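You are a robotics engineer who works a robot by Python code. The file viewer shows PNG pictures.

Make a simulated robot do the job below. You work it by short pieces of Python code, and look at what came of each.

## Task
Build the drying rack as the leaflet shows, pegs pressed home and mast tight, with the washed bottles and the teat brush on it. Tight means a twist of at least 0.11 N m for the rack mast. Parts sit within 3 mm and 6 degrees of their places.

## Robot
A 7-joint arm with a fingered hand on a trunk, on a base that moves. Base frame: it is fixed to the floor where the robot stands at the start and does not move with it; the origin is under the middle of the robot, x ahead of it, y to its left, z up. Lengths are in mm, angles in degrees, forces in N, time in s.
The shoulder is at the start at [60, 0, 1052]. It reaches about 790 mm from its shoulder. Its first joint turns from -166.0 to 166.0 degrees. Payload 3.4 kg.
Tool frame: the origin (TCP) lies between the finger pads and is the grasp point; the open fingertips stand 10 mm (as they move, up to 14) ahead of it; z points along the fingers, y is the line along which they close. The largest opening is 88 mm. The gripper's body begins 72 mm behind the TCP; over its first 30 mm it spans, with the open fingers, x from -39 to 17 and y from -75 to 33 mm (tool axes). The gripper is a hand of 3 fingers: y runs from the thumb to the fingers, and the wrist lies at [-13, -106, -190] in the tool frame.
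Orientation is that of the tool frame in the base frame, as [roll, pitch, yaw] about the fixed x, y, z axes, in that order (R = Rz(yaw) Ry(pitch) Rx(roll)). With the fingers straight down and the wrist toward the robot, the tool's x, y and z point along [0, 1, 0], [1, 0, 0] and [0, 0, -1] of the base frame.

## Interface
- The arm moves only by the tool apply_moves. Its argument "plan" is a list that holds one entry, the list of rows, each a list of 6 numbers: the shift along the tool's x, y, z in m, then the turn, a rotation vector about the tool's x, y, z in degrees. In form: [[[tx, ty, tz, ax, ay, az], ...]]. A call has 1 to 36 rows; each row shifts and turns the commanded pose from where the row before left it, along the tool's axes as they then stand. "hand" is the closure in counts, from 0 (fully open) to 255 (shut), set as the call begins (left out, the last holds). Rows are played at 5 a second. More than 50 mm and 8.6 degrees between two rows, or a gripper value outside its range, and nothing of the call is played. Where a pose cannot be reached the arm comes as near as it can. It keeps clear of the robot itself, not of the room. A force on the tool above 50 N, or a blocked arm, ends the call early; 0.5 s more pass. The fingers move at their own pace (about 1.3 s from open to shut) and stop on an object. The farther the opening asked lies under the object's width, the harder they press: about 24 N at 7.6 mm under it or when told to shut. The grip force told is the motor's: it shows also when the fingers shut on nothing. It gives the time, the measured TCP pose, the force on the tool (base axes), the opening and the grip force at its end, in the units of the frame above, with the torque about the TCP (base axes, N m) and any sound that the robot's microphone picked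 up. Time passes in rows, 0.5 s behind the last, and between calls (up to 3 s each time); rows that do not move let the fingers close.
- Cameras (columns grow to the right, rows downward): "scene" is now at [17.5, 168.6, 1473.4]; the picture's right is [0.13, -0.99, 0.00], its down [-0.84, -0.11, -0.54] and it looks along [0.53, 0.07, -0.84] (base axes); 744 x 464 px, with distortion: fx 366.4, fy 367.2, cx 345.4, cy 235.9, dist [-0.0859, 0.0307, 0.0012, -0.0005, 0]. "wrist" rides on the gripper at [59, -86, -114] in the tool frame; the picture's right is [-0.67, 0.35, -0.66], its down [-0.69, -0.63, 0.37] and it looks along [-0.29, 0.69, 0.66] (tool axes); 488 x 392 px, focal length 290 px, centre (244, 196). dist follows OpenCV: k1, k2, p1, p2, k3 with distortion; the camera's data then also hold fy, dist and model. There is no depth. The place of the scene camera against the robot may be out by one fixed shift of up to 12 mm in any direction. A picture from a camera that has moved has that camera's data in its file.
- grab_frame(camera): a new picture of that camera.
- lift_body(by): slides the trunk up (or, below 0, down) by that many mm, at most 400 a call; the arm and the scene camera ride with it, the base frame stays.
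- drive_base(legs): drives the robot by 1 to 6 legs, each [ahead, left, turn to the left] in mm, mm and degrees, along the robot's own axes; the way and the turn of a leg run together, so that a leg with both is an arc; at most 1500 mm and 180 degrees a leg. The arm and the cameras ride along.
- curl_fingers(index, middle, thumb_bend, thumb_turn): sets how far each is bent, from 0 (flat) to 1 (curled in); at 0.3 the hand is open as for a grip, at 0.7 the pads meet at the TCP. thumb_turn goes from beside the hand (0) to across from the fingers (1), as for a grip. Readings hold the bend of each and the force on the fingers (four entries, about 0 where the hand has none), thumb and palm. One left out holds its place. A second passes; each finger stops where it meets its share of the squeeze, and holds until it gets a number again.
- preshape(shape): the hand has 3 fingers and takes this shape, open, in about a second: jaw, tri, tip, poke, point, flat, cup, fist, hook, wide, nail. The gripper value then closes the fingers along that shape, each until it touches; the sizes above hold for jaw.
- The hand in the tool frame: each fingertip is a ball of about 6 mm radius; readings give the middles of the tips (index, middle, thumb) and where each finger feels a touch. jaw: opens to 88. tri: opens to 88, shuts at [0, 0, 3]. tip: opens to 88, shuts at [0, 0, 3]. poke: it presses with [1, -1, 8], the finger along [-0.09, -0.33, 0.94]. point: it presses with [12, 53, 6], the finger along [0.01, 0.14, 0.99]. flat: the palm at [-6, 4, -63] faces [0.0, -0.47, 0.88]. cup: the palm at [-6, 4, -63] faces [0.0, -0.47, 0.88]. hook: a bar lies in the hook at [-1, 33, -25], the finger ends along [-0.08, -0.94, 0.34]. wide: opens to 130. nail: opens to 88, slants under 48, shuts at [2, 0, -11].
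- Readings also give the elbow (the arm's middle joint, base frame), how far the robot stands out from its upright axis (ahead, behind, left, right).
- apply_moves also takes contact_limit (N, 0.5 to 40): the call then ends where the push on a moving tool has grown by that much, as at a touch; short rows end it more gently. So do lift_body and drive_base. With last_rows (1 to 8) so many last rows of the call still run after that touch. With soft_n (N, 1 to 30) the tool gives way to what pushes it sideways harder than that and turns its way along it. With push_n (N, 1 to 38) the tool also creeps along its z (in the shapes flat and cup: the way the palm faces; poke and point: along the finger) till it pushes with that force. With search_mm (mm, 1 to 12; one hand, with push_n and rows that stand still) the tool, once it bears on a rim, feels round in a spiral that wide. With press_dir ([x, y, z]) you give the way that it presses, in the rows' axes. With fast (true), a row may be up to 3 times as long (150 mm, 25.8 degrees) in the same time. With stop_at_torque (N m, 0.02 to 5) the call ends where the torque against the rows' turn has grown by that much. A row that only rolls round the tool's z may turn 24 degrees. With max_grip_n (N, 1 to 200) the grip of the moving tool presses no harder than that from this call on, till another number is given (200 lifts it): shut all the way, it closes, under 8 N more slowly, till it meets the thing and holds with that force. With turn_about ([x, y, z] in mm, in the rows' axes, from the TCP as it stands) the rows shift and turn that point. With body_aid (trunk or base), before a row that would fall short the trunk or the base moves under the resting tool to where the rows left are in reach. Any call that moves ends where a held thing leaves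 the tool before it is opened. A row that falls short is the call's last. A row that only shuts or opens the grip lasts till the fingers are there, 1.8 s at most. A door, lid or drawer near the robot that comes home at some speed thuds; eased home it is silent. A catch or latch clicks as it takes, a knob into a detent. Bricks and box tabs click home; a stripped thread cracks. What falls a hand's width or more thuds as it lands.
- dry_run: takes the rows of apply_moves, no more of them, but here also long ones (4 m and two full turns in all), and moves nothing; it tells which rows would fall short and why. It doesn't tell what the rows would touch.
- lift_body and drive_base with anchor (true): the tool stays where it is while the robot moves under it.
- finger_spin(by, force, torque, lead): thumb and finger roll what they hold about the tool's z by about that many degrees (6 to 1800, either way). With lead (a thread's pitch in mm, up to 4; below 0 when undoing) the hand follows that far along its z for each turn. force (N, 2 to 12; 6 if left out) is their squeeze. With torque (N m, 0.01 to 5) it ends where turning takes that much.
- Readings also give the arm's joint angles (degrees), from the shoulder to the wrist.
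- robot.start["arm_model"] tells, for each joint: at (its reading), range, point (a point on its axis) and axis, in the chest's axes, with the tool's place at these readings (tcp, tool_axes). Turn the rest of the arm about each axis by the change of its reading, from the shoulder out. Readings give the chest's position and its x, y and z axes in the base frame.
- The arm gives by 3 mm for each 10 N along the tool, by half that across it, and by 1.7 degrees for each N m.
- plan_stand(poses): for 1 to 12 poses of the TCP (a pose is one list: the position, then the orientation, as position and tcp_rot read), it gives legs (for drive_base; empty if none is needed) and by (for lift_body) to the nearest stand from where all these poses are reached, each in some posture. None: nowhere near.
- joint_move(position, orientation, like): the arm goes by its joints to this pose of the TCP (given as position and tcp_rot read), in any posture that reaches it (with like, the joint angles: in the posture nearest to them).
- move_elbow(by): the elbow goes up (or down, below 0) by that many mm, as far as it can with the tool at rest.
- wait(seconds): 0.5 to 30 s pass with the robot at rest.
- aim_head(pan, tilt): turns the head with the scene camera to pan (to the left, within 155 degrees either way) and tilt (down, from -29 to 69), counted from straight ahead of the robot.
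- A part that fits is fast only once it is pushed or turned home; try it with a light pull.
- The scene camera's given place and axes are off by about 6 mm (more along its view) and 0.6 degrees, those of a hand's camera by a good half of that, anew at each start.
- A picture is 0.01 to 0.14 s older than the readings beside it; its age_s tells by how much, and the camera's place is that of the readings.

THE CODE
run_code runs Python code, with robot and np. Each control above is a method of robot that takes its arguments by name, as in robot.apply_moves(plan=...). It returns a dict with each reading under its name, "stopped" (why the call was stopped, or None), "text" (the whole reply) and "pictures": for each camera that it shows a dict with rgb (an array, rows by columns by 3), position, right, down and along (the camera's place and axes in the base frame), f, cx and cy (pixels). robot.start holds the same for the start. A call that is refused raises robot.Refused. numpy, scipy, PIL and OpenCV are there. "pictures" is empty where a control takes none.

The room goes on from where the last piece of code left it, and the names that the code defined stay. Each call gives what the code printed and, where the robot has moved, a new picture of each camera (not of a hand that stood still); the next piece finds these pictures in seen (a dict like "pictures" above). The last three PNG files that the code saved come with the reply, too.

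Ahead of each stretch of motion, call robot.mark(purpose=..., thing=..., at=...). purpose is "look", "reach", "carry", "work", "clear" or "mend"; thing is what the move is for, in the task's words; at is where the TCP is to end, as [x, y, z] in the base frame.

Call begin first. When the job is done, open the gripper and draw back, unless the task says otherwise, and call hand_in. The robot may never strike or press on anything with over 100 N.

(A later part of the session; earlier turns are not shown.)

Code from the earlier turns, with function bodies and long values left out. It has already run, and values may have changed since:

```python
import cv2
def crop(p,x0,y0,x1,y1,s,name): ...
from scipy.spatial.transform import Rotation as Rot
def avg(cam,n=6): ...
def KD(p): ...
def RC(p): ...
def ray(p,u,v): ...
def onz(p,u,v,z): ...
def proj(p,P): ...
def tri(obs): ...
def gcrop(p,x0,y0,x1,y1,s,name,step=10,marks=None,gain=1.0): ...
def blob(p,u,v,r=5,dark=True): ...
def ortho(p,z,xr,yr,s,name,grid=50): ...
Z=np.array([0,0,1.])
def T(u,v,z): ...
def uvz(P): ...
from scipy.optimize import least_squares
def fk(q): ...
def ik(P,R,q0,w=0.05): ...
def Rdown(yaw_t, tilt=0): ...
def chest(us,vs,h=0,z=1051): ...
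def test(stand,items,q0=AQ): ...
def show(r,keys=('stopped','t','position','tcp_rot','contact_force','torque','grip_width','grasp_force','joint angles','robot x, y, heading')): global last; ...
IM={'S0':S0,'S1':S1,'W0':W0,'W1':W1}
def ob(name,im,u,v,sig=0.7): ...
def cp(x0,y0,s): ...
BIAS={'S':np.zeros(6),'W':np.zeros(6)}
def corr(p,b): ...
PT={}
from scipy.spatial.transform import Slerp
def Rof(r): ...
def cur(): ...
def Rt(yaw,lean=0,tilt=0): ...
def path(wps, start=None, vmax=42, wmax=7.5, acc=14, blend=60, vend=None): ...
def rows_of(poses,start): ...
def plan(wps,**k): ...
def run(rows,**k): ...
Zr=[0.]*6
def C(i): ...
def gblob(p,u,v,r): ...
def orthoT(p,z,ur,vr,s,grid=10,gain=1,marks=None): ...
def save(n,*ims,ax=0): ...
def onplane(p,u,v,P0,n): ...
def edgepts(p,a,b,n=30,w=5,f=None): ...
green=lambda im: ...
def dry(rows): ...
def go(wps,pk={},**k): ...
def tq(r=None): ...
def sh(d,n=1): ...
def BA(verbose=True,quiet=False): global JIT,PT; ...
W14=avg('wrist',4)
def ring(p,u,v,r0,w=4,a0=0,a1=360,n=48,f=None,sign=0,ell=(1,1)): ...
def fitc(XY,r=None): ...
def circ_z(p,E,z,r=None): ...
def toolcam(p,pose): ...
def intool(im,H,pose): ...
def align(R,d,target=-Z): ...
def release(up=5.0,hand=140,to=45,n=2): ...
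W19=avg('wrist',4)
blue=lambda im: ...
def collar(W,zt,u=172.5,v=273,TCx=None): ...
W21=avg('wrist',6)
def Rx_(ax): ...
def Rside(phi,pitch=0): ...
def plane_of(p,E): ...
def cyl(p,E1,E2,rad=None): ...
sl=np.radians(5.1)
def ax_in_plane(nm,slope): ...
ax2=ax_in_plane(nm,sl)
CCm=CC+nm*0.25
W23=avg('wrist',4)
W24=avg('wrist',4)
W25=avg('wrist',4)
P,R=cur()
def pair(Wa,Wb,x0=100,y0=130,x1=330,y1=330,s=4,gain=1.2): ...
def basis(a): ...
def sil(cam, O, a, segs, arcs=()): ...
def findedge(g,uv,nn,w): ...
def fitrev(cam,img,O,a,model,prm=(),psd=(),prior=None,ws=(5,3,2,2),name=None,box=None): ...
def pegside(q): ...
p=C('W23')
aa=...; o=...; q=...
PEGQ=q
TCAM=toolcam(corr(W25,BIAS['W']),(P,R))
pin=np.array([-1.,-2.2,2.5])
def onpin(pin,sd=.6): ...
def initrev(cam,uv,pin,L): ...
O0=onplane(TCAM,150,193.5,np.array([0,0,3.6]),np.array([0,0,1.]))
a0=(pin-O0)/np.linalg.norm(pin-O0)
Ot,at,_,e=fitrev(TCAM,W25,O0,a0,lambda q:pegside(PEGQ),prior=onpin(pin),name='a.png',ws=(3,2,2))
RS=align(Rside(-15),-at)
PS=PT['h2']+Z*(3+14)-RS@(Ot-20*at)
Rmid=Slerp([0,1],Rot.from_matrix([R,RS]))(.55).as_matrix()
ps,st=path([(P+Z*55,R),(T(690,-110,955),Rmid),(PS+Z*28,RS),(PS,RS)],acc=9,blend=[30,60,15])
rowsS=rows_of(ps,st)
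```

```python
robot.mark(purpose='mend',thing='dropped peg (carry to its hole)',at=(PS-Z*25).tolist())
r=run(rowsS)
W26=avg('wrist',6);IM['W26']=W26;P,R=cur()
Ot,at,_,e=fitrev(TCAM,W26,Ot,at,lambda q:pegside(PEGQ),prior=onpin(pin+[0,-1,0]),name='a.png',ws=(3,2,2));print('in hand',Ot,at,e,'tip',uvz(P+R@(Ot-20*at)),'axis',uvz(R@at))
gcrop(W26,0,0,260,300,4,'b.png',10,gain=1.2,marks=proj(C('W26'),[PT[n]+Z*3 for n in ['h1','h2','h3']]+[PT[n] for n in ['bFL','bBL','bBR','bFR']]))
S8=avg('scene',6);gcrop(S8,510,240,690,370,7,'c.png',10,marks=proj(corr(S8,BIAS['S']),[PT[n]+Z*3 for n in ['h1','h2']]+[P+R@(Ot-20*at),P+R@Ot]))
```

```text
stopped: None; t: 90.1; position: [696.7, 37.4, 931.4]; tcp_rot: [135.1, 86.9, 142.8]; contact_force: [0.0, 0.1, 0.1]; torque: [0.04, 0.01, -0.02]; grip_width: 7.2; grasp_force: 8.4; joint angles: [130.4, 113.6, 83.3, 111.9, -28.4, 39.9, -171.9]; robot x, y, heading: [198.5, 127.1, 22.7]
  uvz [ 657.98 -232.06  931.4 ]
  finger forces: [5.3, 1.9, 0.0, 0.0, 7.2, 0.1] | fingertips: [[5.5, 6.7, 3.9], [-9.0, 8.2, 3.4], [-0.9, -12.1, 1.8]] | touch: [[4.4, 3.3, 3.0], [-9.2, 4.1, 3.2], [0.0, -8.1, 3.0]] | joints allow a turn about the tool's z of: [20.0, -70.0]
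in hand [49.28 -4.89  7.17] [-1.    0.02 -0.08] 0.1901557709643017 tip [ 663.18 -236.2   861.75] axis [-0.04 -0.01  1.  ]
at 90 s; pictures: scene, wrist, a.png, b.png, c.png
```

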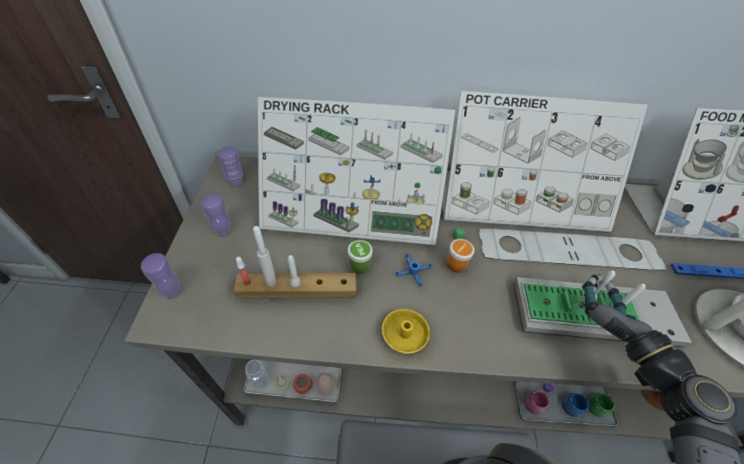

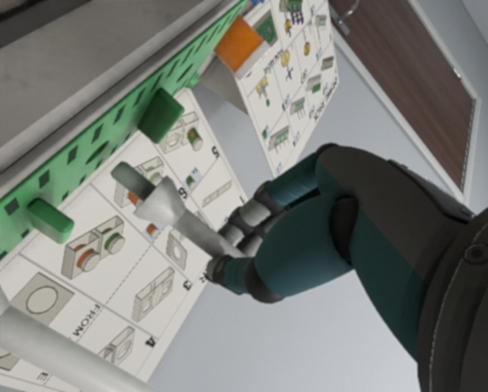

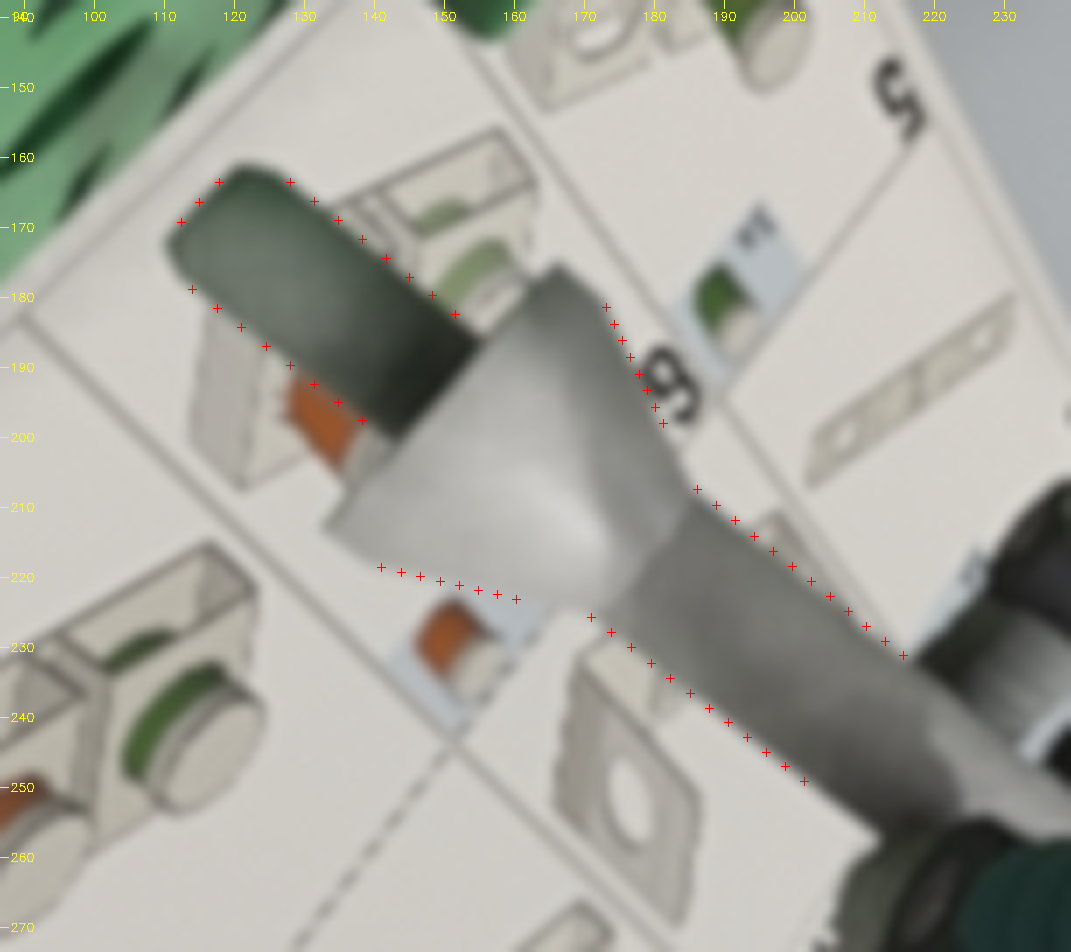

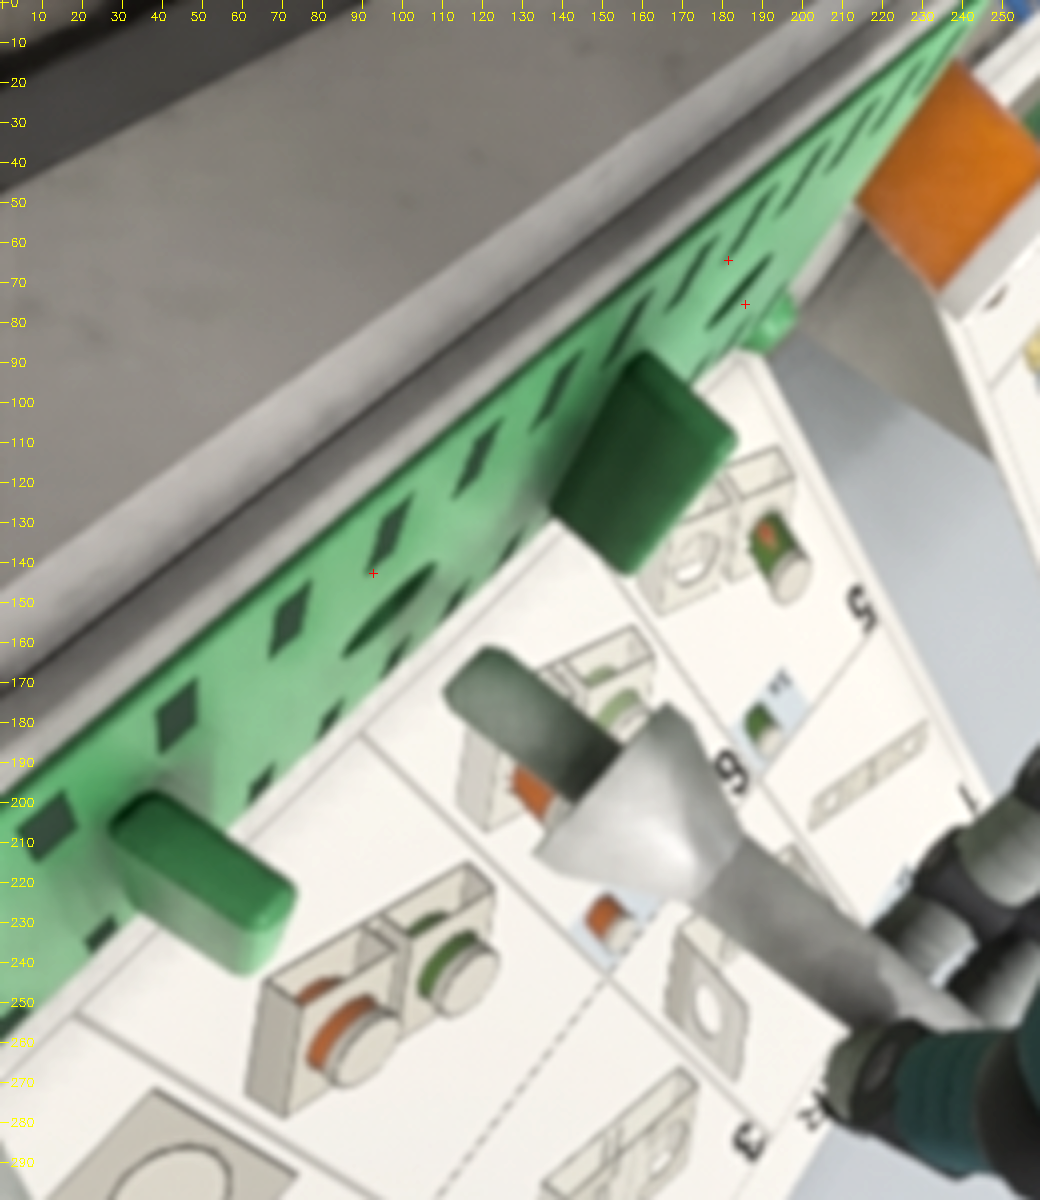

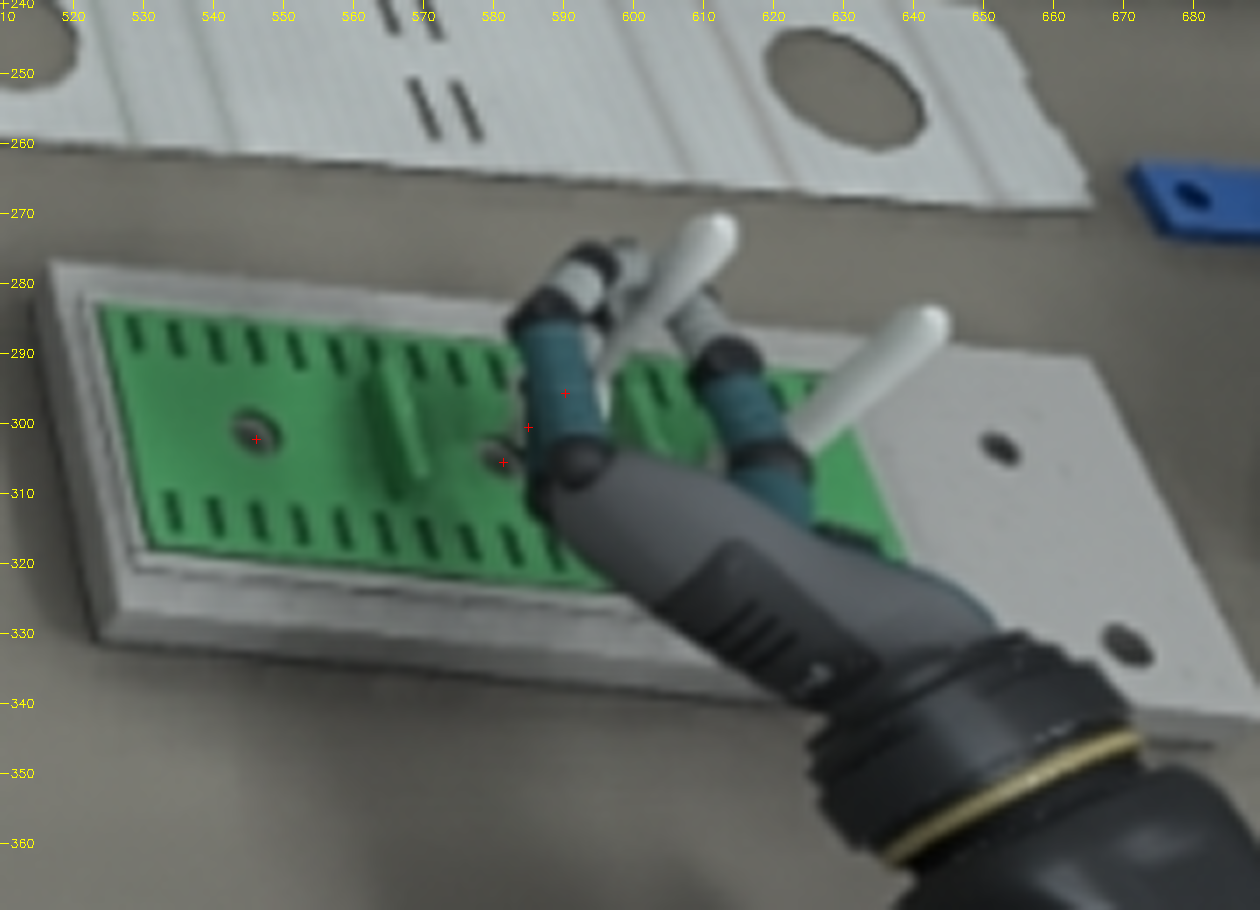

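```python
p=C('W26')
gcrop(W26,70,120,130,180,14,'a.png',5,gain=1.5)
gcrop(W26,160,0,360,200,6,'b.png',10,gain=1.2,marks=proj(p,[PT[n] for n in ['ktop','carrot','lf2BL','lfknob','lfbrush','lfRT','lfLT','lfRB','cross']]+[PT['h1']+Z*3]))
print(uvz(p['position']),proj(p,[PT['h1']+Z*3,PT['h2']+Z*3]))
s=corr(S8,BIAS['S']);print('scene: top pred',proj(s,[P+R@(Ot+87.5*at),PT['h3']+Z*90.5]))
print(last['text'])
```

```text
[ 520.71 -285.06  874.18] [[181.64  64.52]
 [ 92.84 142.88]]
scene: top pred [[616.12 271.76]
 [643.04 285.26]]
t: 90.1
position: [696.7, 37.4, 931.4]
tcp_rot: [135.1, 86.9, 142.8]
contact_force: [0.0, 0.1, 0.1]
torque: [0.04, 0.01, -0.02]
grip_width: 7.2
grasp_force: 8.4
shape: jaw
bend: [0.69, 0.68, 0.65, 1.0]
finger forces: [5.3, 1.9, 0.0, 0.0, 7.2, 0.1]
fingertips: [[5.5, 6.7, 3.9], [-9.0, 8.2, 3.4], [-0.9, -12.1, 1.8]]
touch: [[4.4, 3.3, 3.0], [-9.2, 4.1, 3.2], [0.0, -8.1, 3.0]]
joint angles: [130.4, 113.6, 83.3, 111.9, -28.4, 39.9, -171.9]
elbow: [211.8, -88.3, 948.9]
joints allow a turn about the tool's z of: [20.0, -70.0]
trunk travel left (down, up): [-527.0, 63.0]
robot x, y, heading: [198.5, 127.1, 22.7]
stands out: [442.0, 265.0, 265.0, 376.0]
chest position: [195.8, 124.1, 1054.1]
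chest axes: [[0.9228, 0.3853, 0.0009], [-0.3853, 0.9228, 0.0002], [-0.0007, -0.0005, 1.0]]
head pan, tilt: [5.0, 50.0]
at 90 s; pictures: a.png, b.png
```

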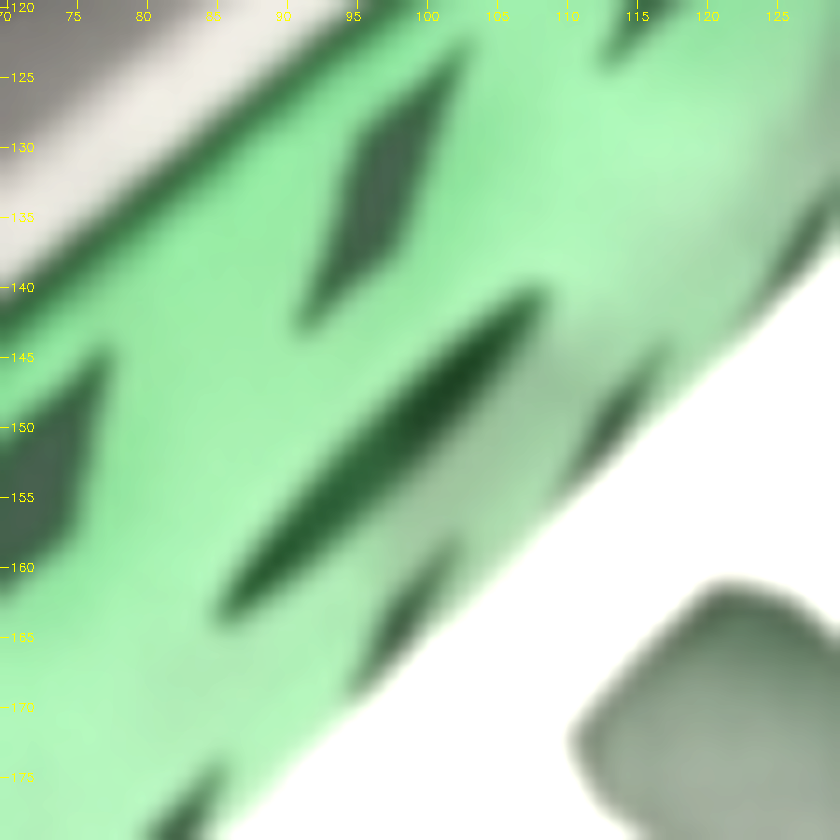

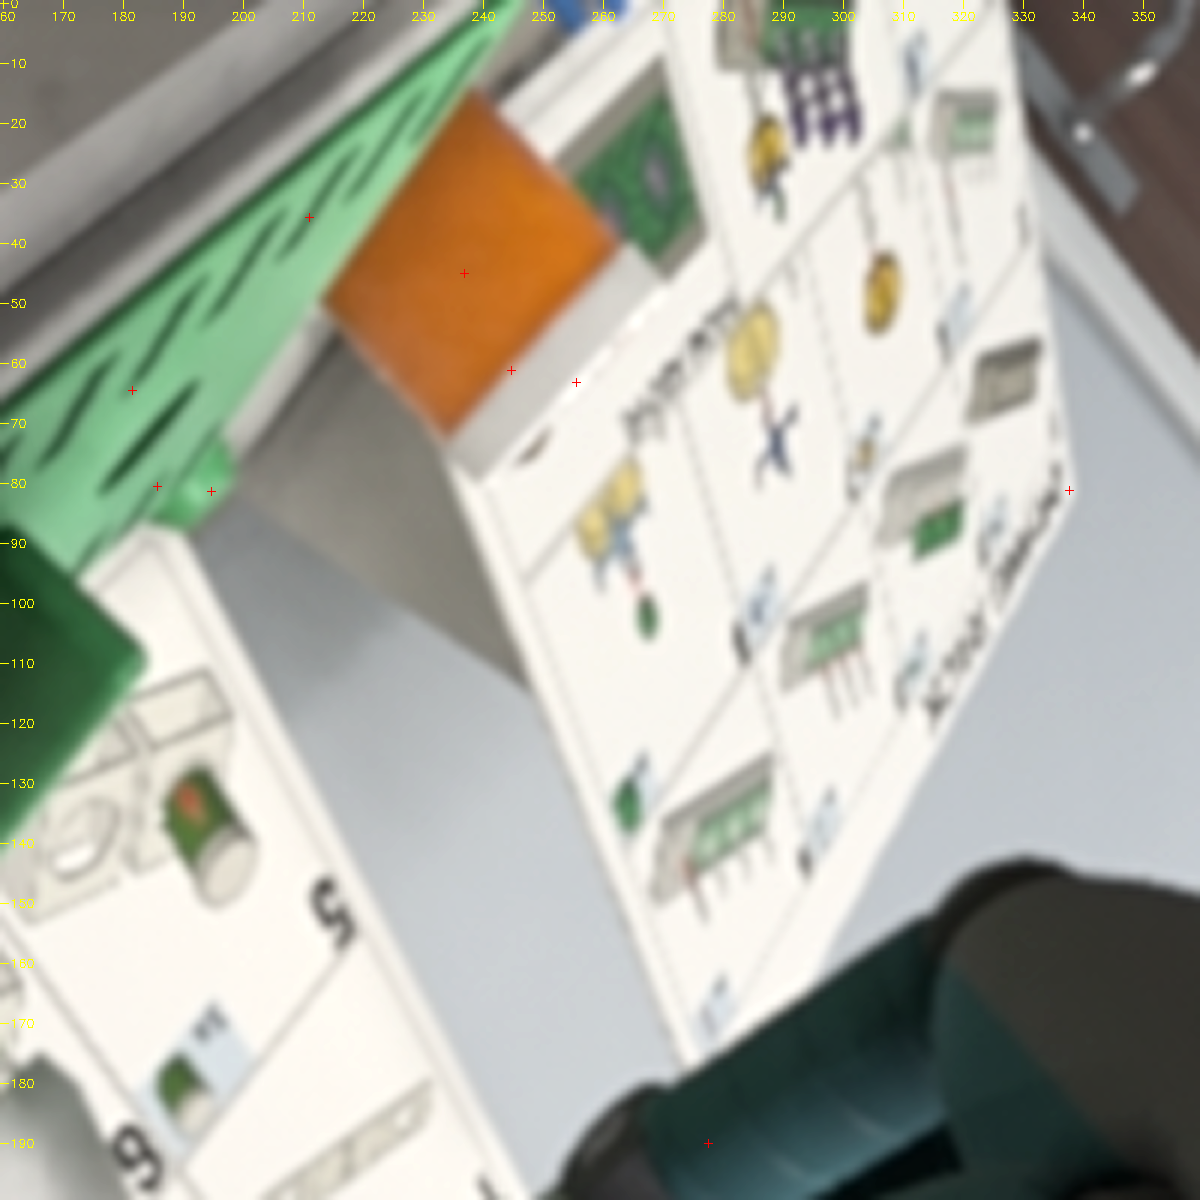

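```python
pw=corr(W21,BIAS['W']);G={}
for n,(u,v,r0,el) in {'g1':(58.5,242,11.5,(1.1,.9)),'g2':(149,283,9,(.97,1.03))}.items():
    E=ring(W21,u,v,r0,f=green,sign=1,ell=el);G[n]=circ_z(pw,E,848)[0];print(n,uvz(G[n]))
print(np.linalg.norm(G['g1']-G['g2']))
off=T(660.0,-235.4,848)-G['g2'];G={k:v+off for k,v in G.items()}
c=cp(70,120,14);u2=(np.array(c(218,622))+c(548,288))/2;w2=np.linalg.norm(np.array(c(218,622))-c(548,288))
c=cp(160,0,6);u1=(np.array(c(99,493))+c(197,380))/2
print(u1,u2,w2)
def f(x):
    q=corr(W26,BIAS['W']+np.r_[0,0,0,x[3:]]);q['position']=q['position']+x[:3]
    return np.r_[(proj(q,[G['g1'],G['g2']])-[u1,u2]).ravel()/.4,x[3:]/.15,(proj(q,PT['lfLT'])[0]-c(1078,484))/1.2]
s=least_squares(f,np.zeros(6));print('true-minus-read camera shift',uvz(s.x[:3]),s.x[3:],s.fun,np.sqrt(np.diag(np.linalg.inv(s.jac.T@s.jac)))[:3])
DW=s.x[:3]
Ot,at,_,e=fitrev(TCAM,W25,O0,a0,lambda q:pegside(PEGQ),prior=onpin(pin),ws=(3,2,2));tipt=Ot-20*at
q=corr(W26,BIAS['W']+np.r_[0,0,0,s.x[3:]]);q['position']=q['position']+DW
def tw(Xt): return q['position']+RC(q)@RC(TCAM).T@(Xt-TCAM['position'])
print('tip',uvz(tw(tipt)),'top',uvz(tw(Ot+87.5*at)),'scene px',proj(corr(S8,BIAS['S']),[tw(Ot+87.5*at)]), 'cam',uvz(q['position']))
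```

```text
g1 [ 662.03 -162.42  848.  ]
g2 [ 659.18 -234.37  848.  ]
72.01437093812633
[184.17  72.25] [ 96.86 152.  ] 33.537672999241934
true-minus-read camera shift [-0.53  1.65 -3.61] [-0.13 -0.06  0.04] [ 0.13 -0.05 -0.07 -0.04 -0.85 -0.4   0.29 -0.51  1.34] [0.72 0.6  0.42]
tip [ 658.95 -235.26  857.96] top [ 659.46 -235.01  965.46] scene px [[613.79 272.45]] cam [ 520.17 -283.41  870.57]
at 90 s; pictures: none, as the robot has not moved
```

```python
rows=sh(T(.6,.3,-6),2)+sh(-Z*16,6)
assert dry(rows)
r=run(rows,contact_limit=2.5);print(*tq())
W27=avg('wrist',4);pair(W26,W27,60,110,290,310,gain=1.3)
```

```text
stopped: stopped in row 8: the force on the tool changed by as much as was asked; the commanded pose now lies on the row's line, as far along as the tool got; t: 92.2; position: [698.1, 38.8, 914.9]; tcp_rot: [139.1, 86.7, 146.8]; contact_force: [-0.2, 0.0, -2.7]; torque: [-0.01, 0.04, 0.0]; grip_width: 7.2; grasp_force: 8.2; joint angles: [130.7, 116.4, 82.2, 110.7, -31.2, 40.9, -172.3]; robot x, y, heading: [198.5, 127.0, 22.7]
  uvz [ 659.81 -231.3   914.9 ]
  finger forces: [5.3, 2.0, 0.0, 0.0, 7.4, 0.1] | fingertips: [[5.5, 6.7, 3.9], [-9.0, 8.2, 3.4], [-0.9, -12.1, 1.8]] | touch: [[4.6, 3.1, 2.9], [-9.9, 4.4, 3.0], [-1.2, -8.4, 2.5]] | joints allow a turn about the tool's z of: [0.0, -70.0] | stopped in row 8: the force on the tool changed by as much as was asked; the commanded pose now lies on the row's line, as far along as the tool got
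F [-0.18  0.08 -2.7 ] Fm [0. 0. 0.] T(Nmm) [ 6.07 40.78  0.  ]
at 92 s; pictures: scene, wrist, a.png
```

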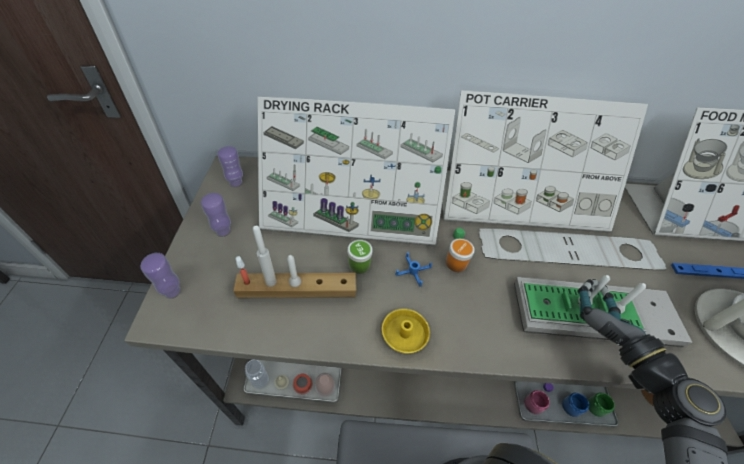

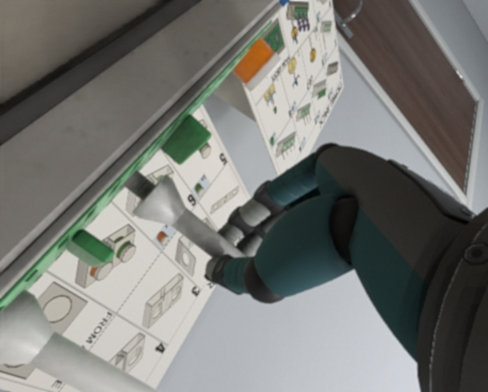

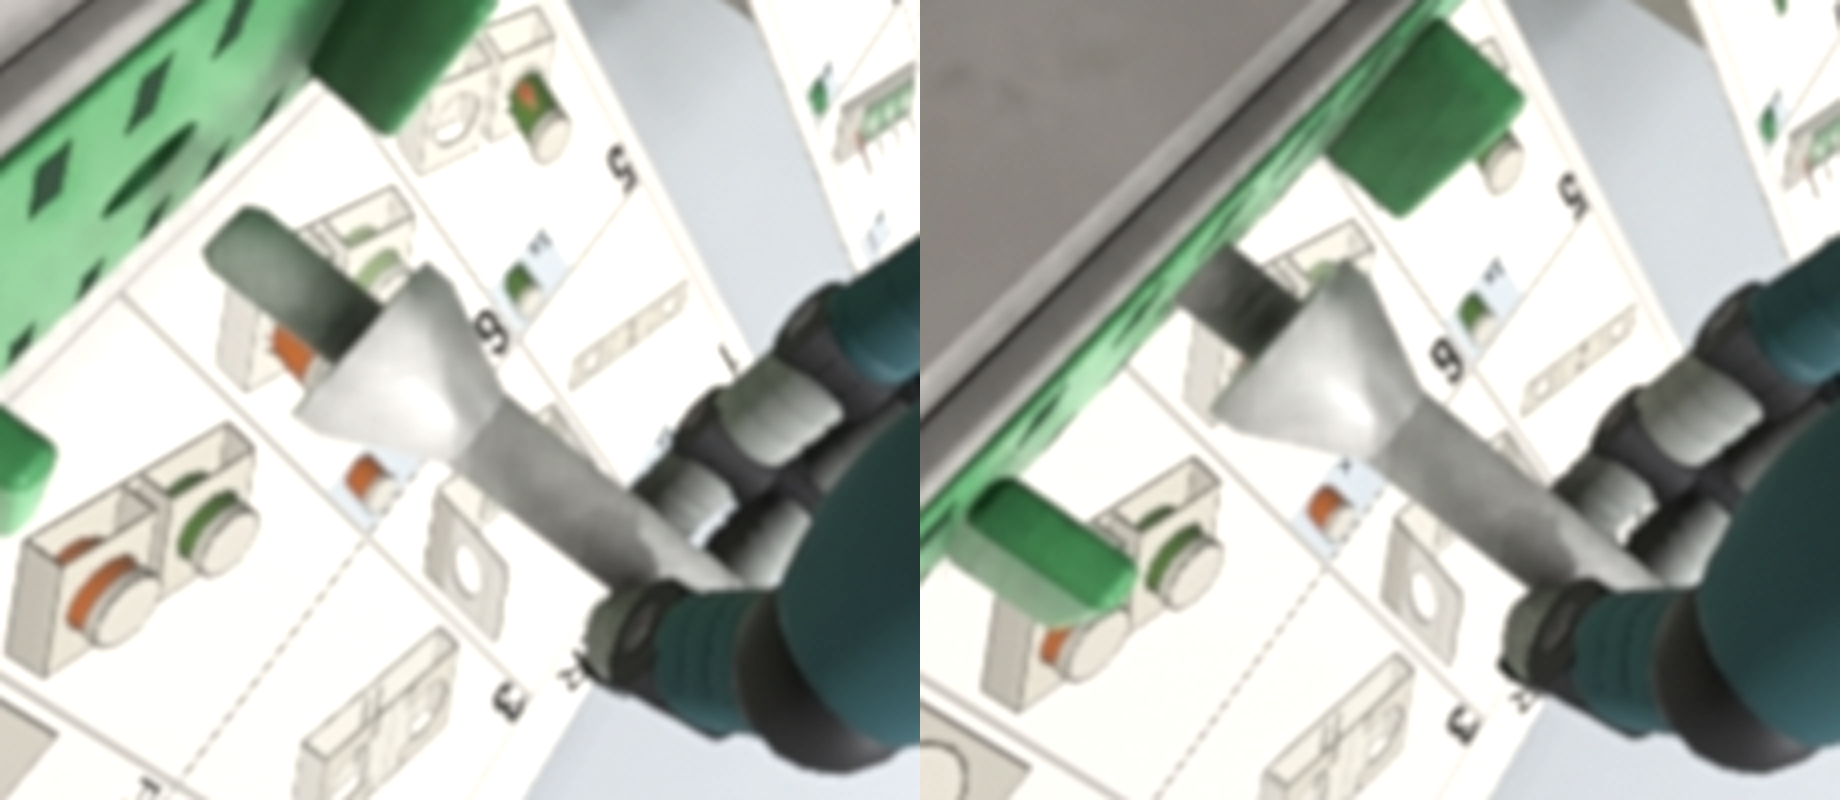

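```python
r=run(sh(-Z*5.5,3)+[Zr]*2,contact_limit=9);print(*tq())
W28=avg('wrist',4);pair(W27,W28,60,110,290,310,gain=1.3)
```

```text
stopped: None; t: 93.4; position: [696.8, 38.7, 909.9]; tcp_rot: [133.7, 86.9, 141.3]; contact_force: [0.1, -0.4, 3.1]; torque: [0.03, -0.04, 0.0]; grip_width: 6.8; grasp_force: 8.0; joint angles: [130.9, 117.0, 81.8, 110.3, -31.3, 41.3, -173.0]; robot x, y, heading: [198.5, 127.1, 22.7]
  uvz [ 658.57 -230.9   909.9 ]
  mean force: [0.59, 0.72, 2.51] | finger forces: [5.5, 2.2, 0.0, 0.0, 7.4, 0.0] | fingertips: [[3.7, 6.4, 4.4], [-10.2, 9.2, 2.4], [-1.0, -12.6, 3.0]] | touch: [[4.2, 2.7, 2.8], [-10.0, 3.9, 3.6], [-1.0, -8.0, 2.3]] | joints allow a turn about the tool's z of: [0.0, -70.0]
F [-0.06 -0.41  3.1 ] Fm [0.82 0.44 2.51] T(Nmm) [ 12.41 -48.44   0.  ]
at 93 s; pictures: scene, wrist, a.png
```

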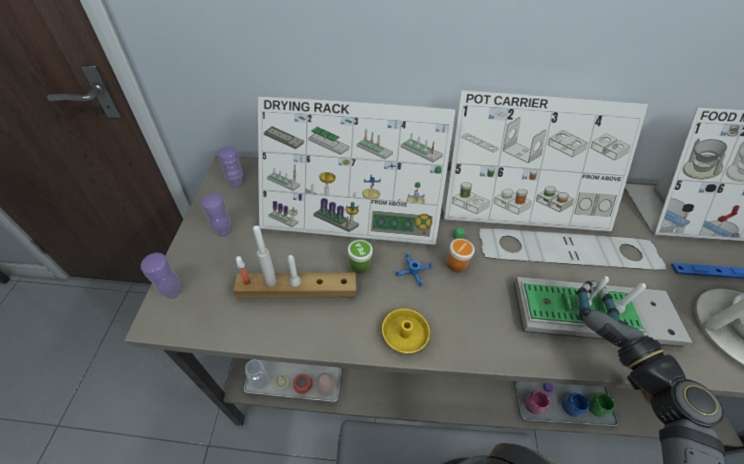

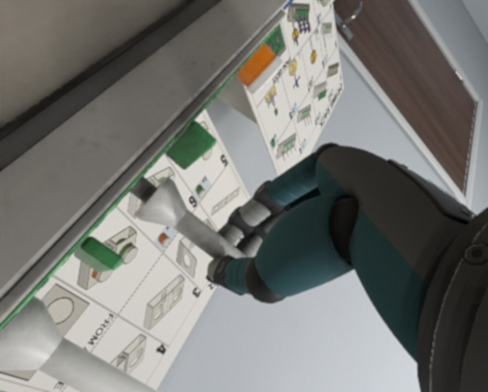

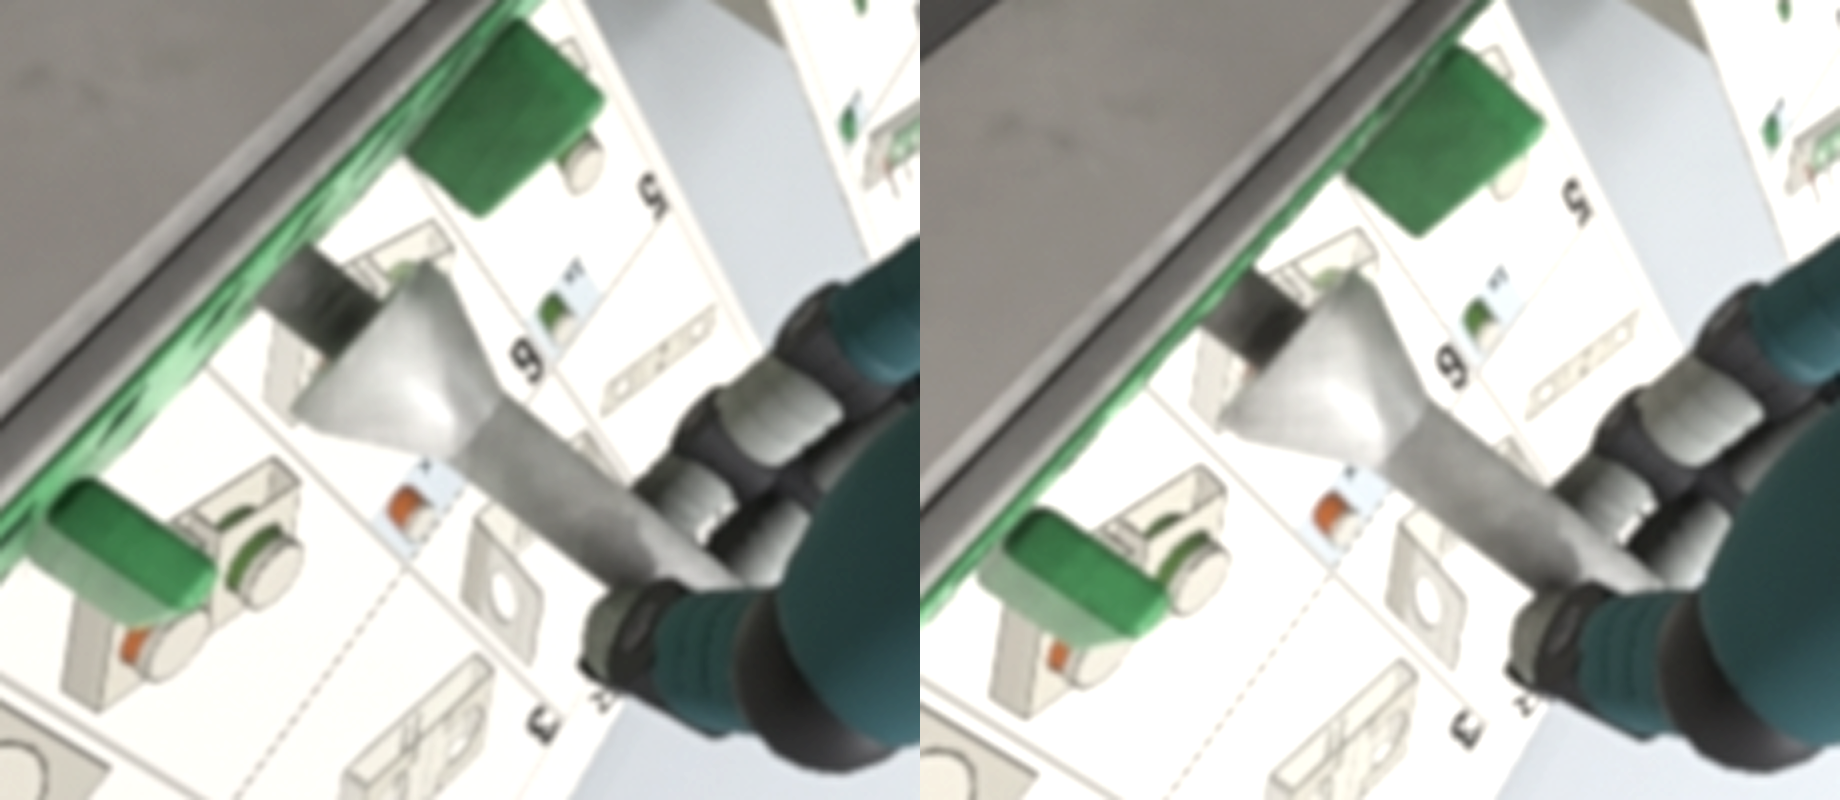

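```python
P,R=cur();Rq=Rt(-10)
TOP2=T(659.6,-234.9,944)
robot.mark(purpose='mend',thing='second peg (press home from above)',at=(TOP2-Z*20).tolist())
ps,st=path([(P+Z*80,R),(TOP2+Z*45,Rq),(TOP2+Z*25,Rq)],acc=10,blend=[20,10])
rows=[Zr]+rows_of(ps,st);ok=dry(rows);print(len(rows),ok)
```

```text
23 True
at 93 s; pictures: scene, wrist
```

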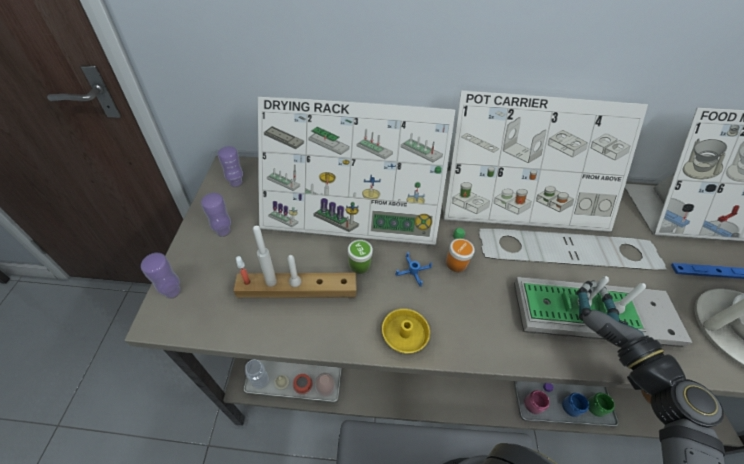

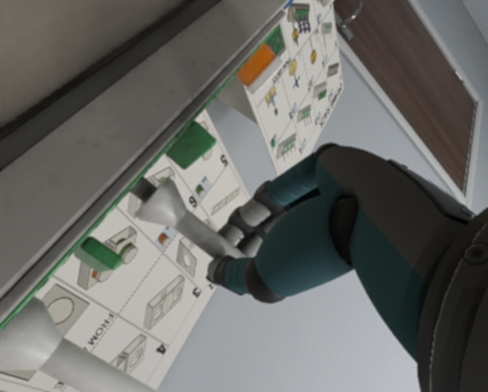

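```python
r=run([Zr]+rows,hand=140,max_grip_n=200)
r=robot.preshape(shape='tip');show(r)
W29=avg('wrist',6);IM['W29']=W29;P,R=cur()
gcrop(W29,20,130,340,392,4,'a.png',10,gain=1.1,marks=proj(C('W29'),[PT[n] for n in ['h1','h2','h3','hm','hb']]+[TOP2,PT['h3']+Z*90.5]))
```

```text
stopped: None; t: 99.9; position: [699.6, 36.0, 968.7]; tcp_rot: [-179.9, 0.0, 102.5]; contact_force: [0.2, -0.4, -0.4]; torque: [-0.02, 0.02, 0.0]; grip_width: 38.0; grasp_force: 0.1; joint angles: [87.1, 20.1, 47.5, 108.0, 12.3, 27.5, -44.8]; robot x, y, heading: [198.5, 127.0, 22.7]
  uvz [ 660.12 -234.47  968.7 ]
  finger forces: [0.0, 0.0, 0.0, 0.0, 0.0, 0.1] | fingertips: [[4.8, 25.4, 4.7], [-10.2, 25.7, 3.4], [0.1, -27.3, 2.9]] | joints allow a turn about the tool's z of: [20.0, -110.0]
stopped: None; t: 100.8; position: [699.6, 36.2, 968.7]; tcp_rot: [-180.0, 0.1, 102.6]; contact_force: [0.5, 0.7, 0.1]; torque: [0.0, -0.03, -0.03]; grip_width: 80.9; grasp_force: 0.1; joint angles: [87.1, 20.1, 47.5, 108.1, 12.3, 27.5, -44.8]; robot x, y, heading: [198.5, 127.0, 22.7]
  uvz [ 660.2  -234.28  968.7 ]
at 102 s; pictures: scene, wrist, a.png
```

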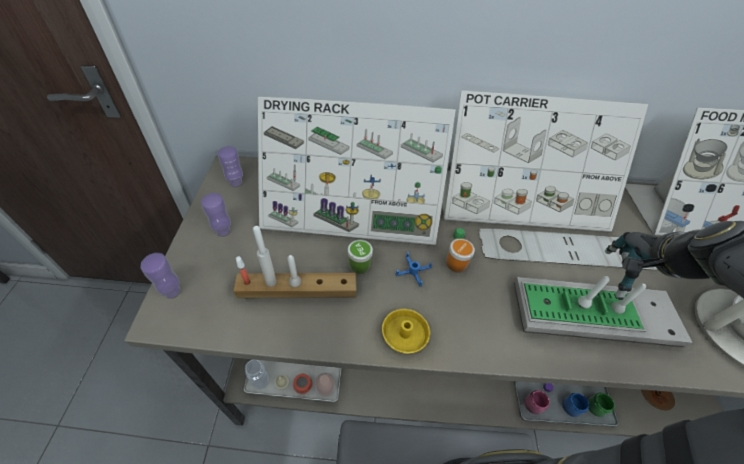

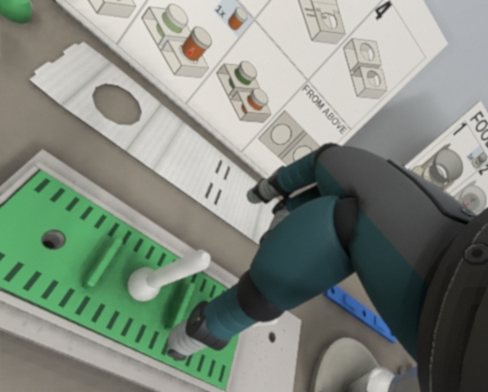

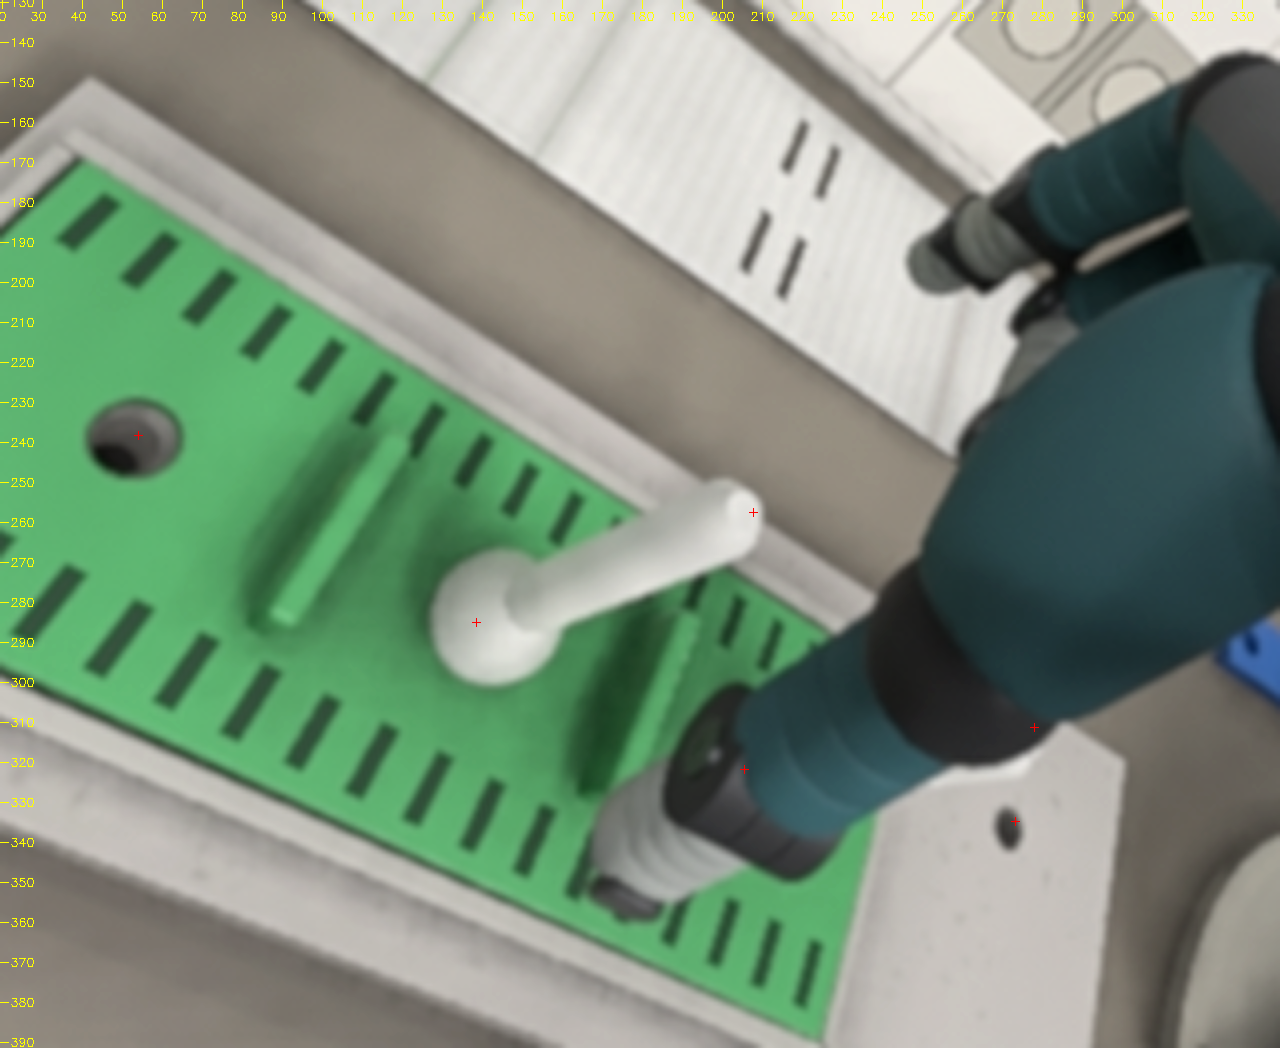

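```python
def pegvert(W,R,top_uv,col_uv,r0,name=None):
    up=R.T@Z
    g=W['rgb'].astype(np.float32)
    u,v=col_uv
    for _ in range(2):
        E=ring(W,u,v,r0,w=3,a0=40,a1=290,f=blue,sign=-1);(u,v),r0,_=fitc(E)
    def f(x):
        cc=x-up*84.3;X=np.array([onplane(TCAM,*e,cc,up) for e in E])
        return np.r_[(proj(TCAM,x)[0]-top_uv)/.4,(np.linalg.norm(X-cc,axis=1)-12.85)/.4]
    s=least_squares(f,onplane(TCAM,*top_uv,np.array([0,0,0.]),up),loss='soft_l1')
    if name: gcrop(W,100,180,290,330,6,name,10,marks=np.r_[E,[top_uv]])
    return s.x
tp=pegvert(W29,R,(205.3,256.7),(143.5,283.5),16.5,'a.png');print(tp)
print('check W14',pegvert(W14,Rt(5),(257.5,238.3),(172.5,273),18),'W19',pegvert(W19,Rt(8),(257.5,236.3),(172,271),18))
```

```text
[-1.11 -1.39 24.49]
check W14 [ -1.7   -0.69 -19.37] W19 [ -0.5   -0.15 -20.17]
at 102 s; pictures: a.png
```

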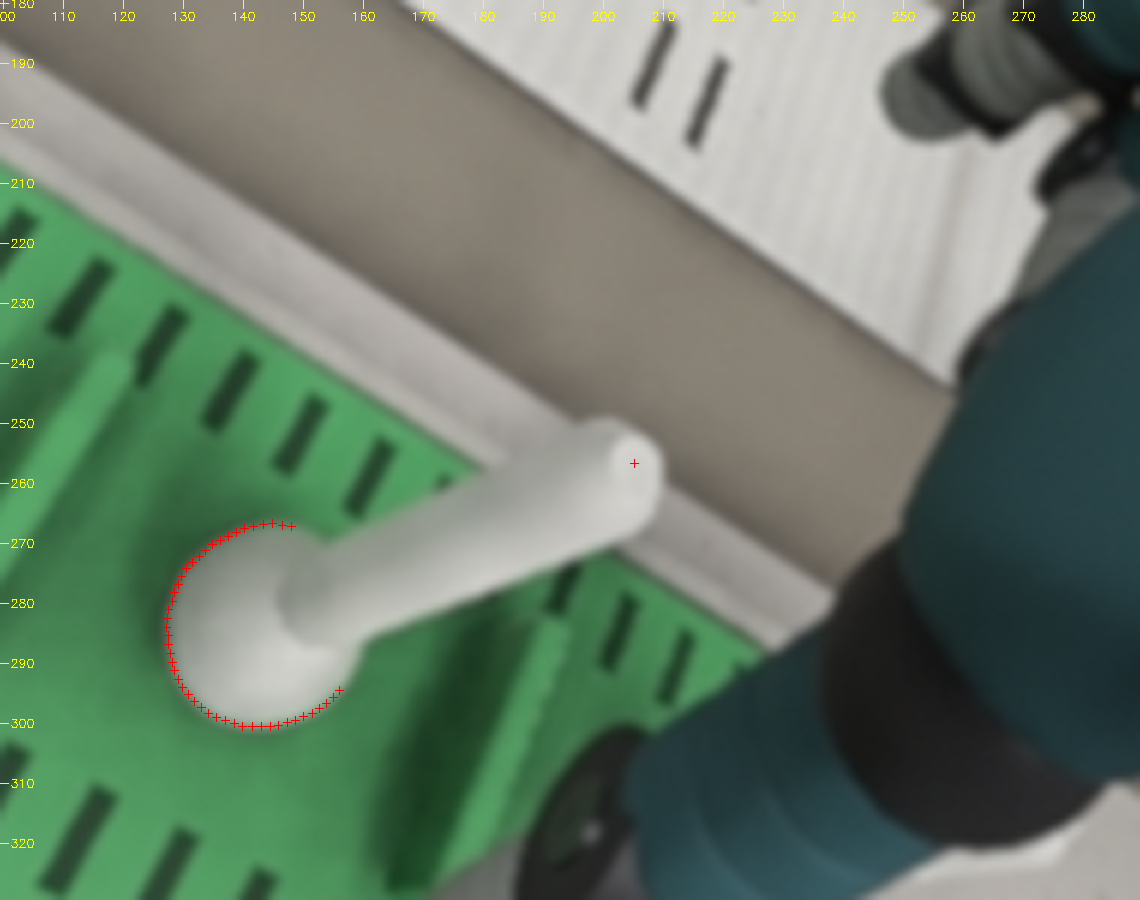

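```python
AIM=np.array([-1.8,-.7,-20])
r=go([(P+R@(tp-AIM),R)],dict(acc=7),hand=140)
r=run([Zr],hand=255);print(*tq())
W30=avg('wrist',4);gcrop(W30,100,130,330,350,5,'a.png',10,gain=1.2)
```

```text
stopped: None; t: 105.5; position: [698.2, 37.3, 924.1]; tcp_rot: [-179.9, 0.1, 102.6]; contact_force: [-0.1, 0.1, 0.8]; torque: [-0.01, -0.01, -0.02]; grip_width: 38.5; grasp_force: 0.0; joint angles: [85.1, 25.4, 45.3, 111.2, 10.5, 20.1, -46.3]; robot x, y, heading: [198.5, 127.0, 22.7]
  uvz [ 659.33 -232.73  924.1 ]
  finger forces: [0.1, 0.1, 0.1, 0.1, 0.0, 0.0] | fingertips: [[-0.6, 25.6, 3.7], [-7.8, -3.0, -39.6], [0.3, -26.2, 3.5]] | joints allow a turn about the tool's z of: [20.0, -120.0]
stopped: None; t: 107.7; position: [698.2, 37.3, 923.8]; tcp_rot: [-180.0, 0.1, 102.6]; contact_force: [0.8, -0.1, 0.4]; torque: [-0.02, -0.03, 0.01]; grip_width: 7.9; grasp_force: 23.8; joint angles: [85.1, 25.5, 45.4, 111.2, 10.5, 20.1, -46.4]; robot x, y, heading: [198.5, 127.0, 22.7]
  uvz [ 659.33 -232.73  923.8 ]
  mean force: [0.12, -0.07, 0.11] | finger forces: [21.9, 0.0, 0.0, 0.1, 21.7, 0.0] | fingertips: [[0.2, 9.8, 2.8], [-7.0, -2.4, -44.1], [0.1, -7.4, 1.6]] | touch: [[1.3, 7.7, 2.6], -, [-0.1, -3.7, 2.1]] | joints allow a turn about the tool's z of: [20.0, -120.0]
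F [ 0.7 -0.4  0.4] Fm [ 0.08 -0.11  0.11] T(Nmm) [-29.96 -20.06  10.  ]
at 108 s; pictures: scene, wrist, a.png
```

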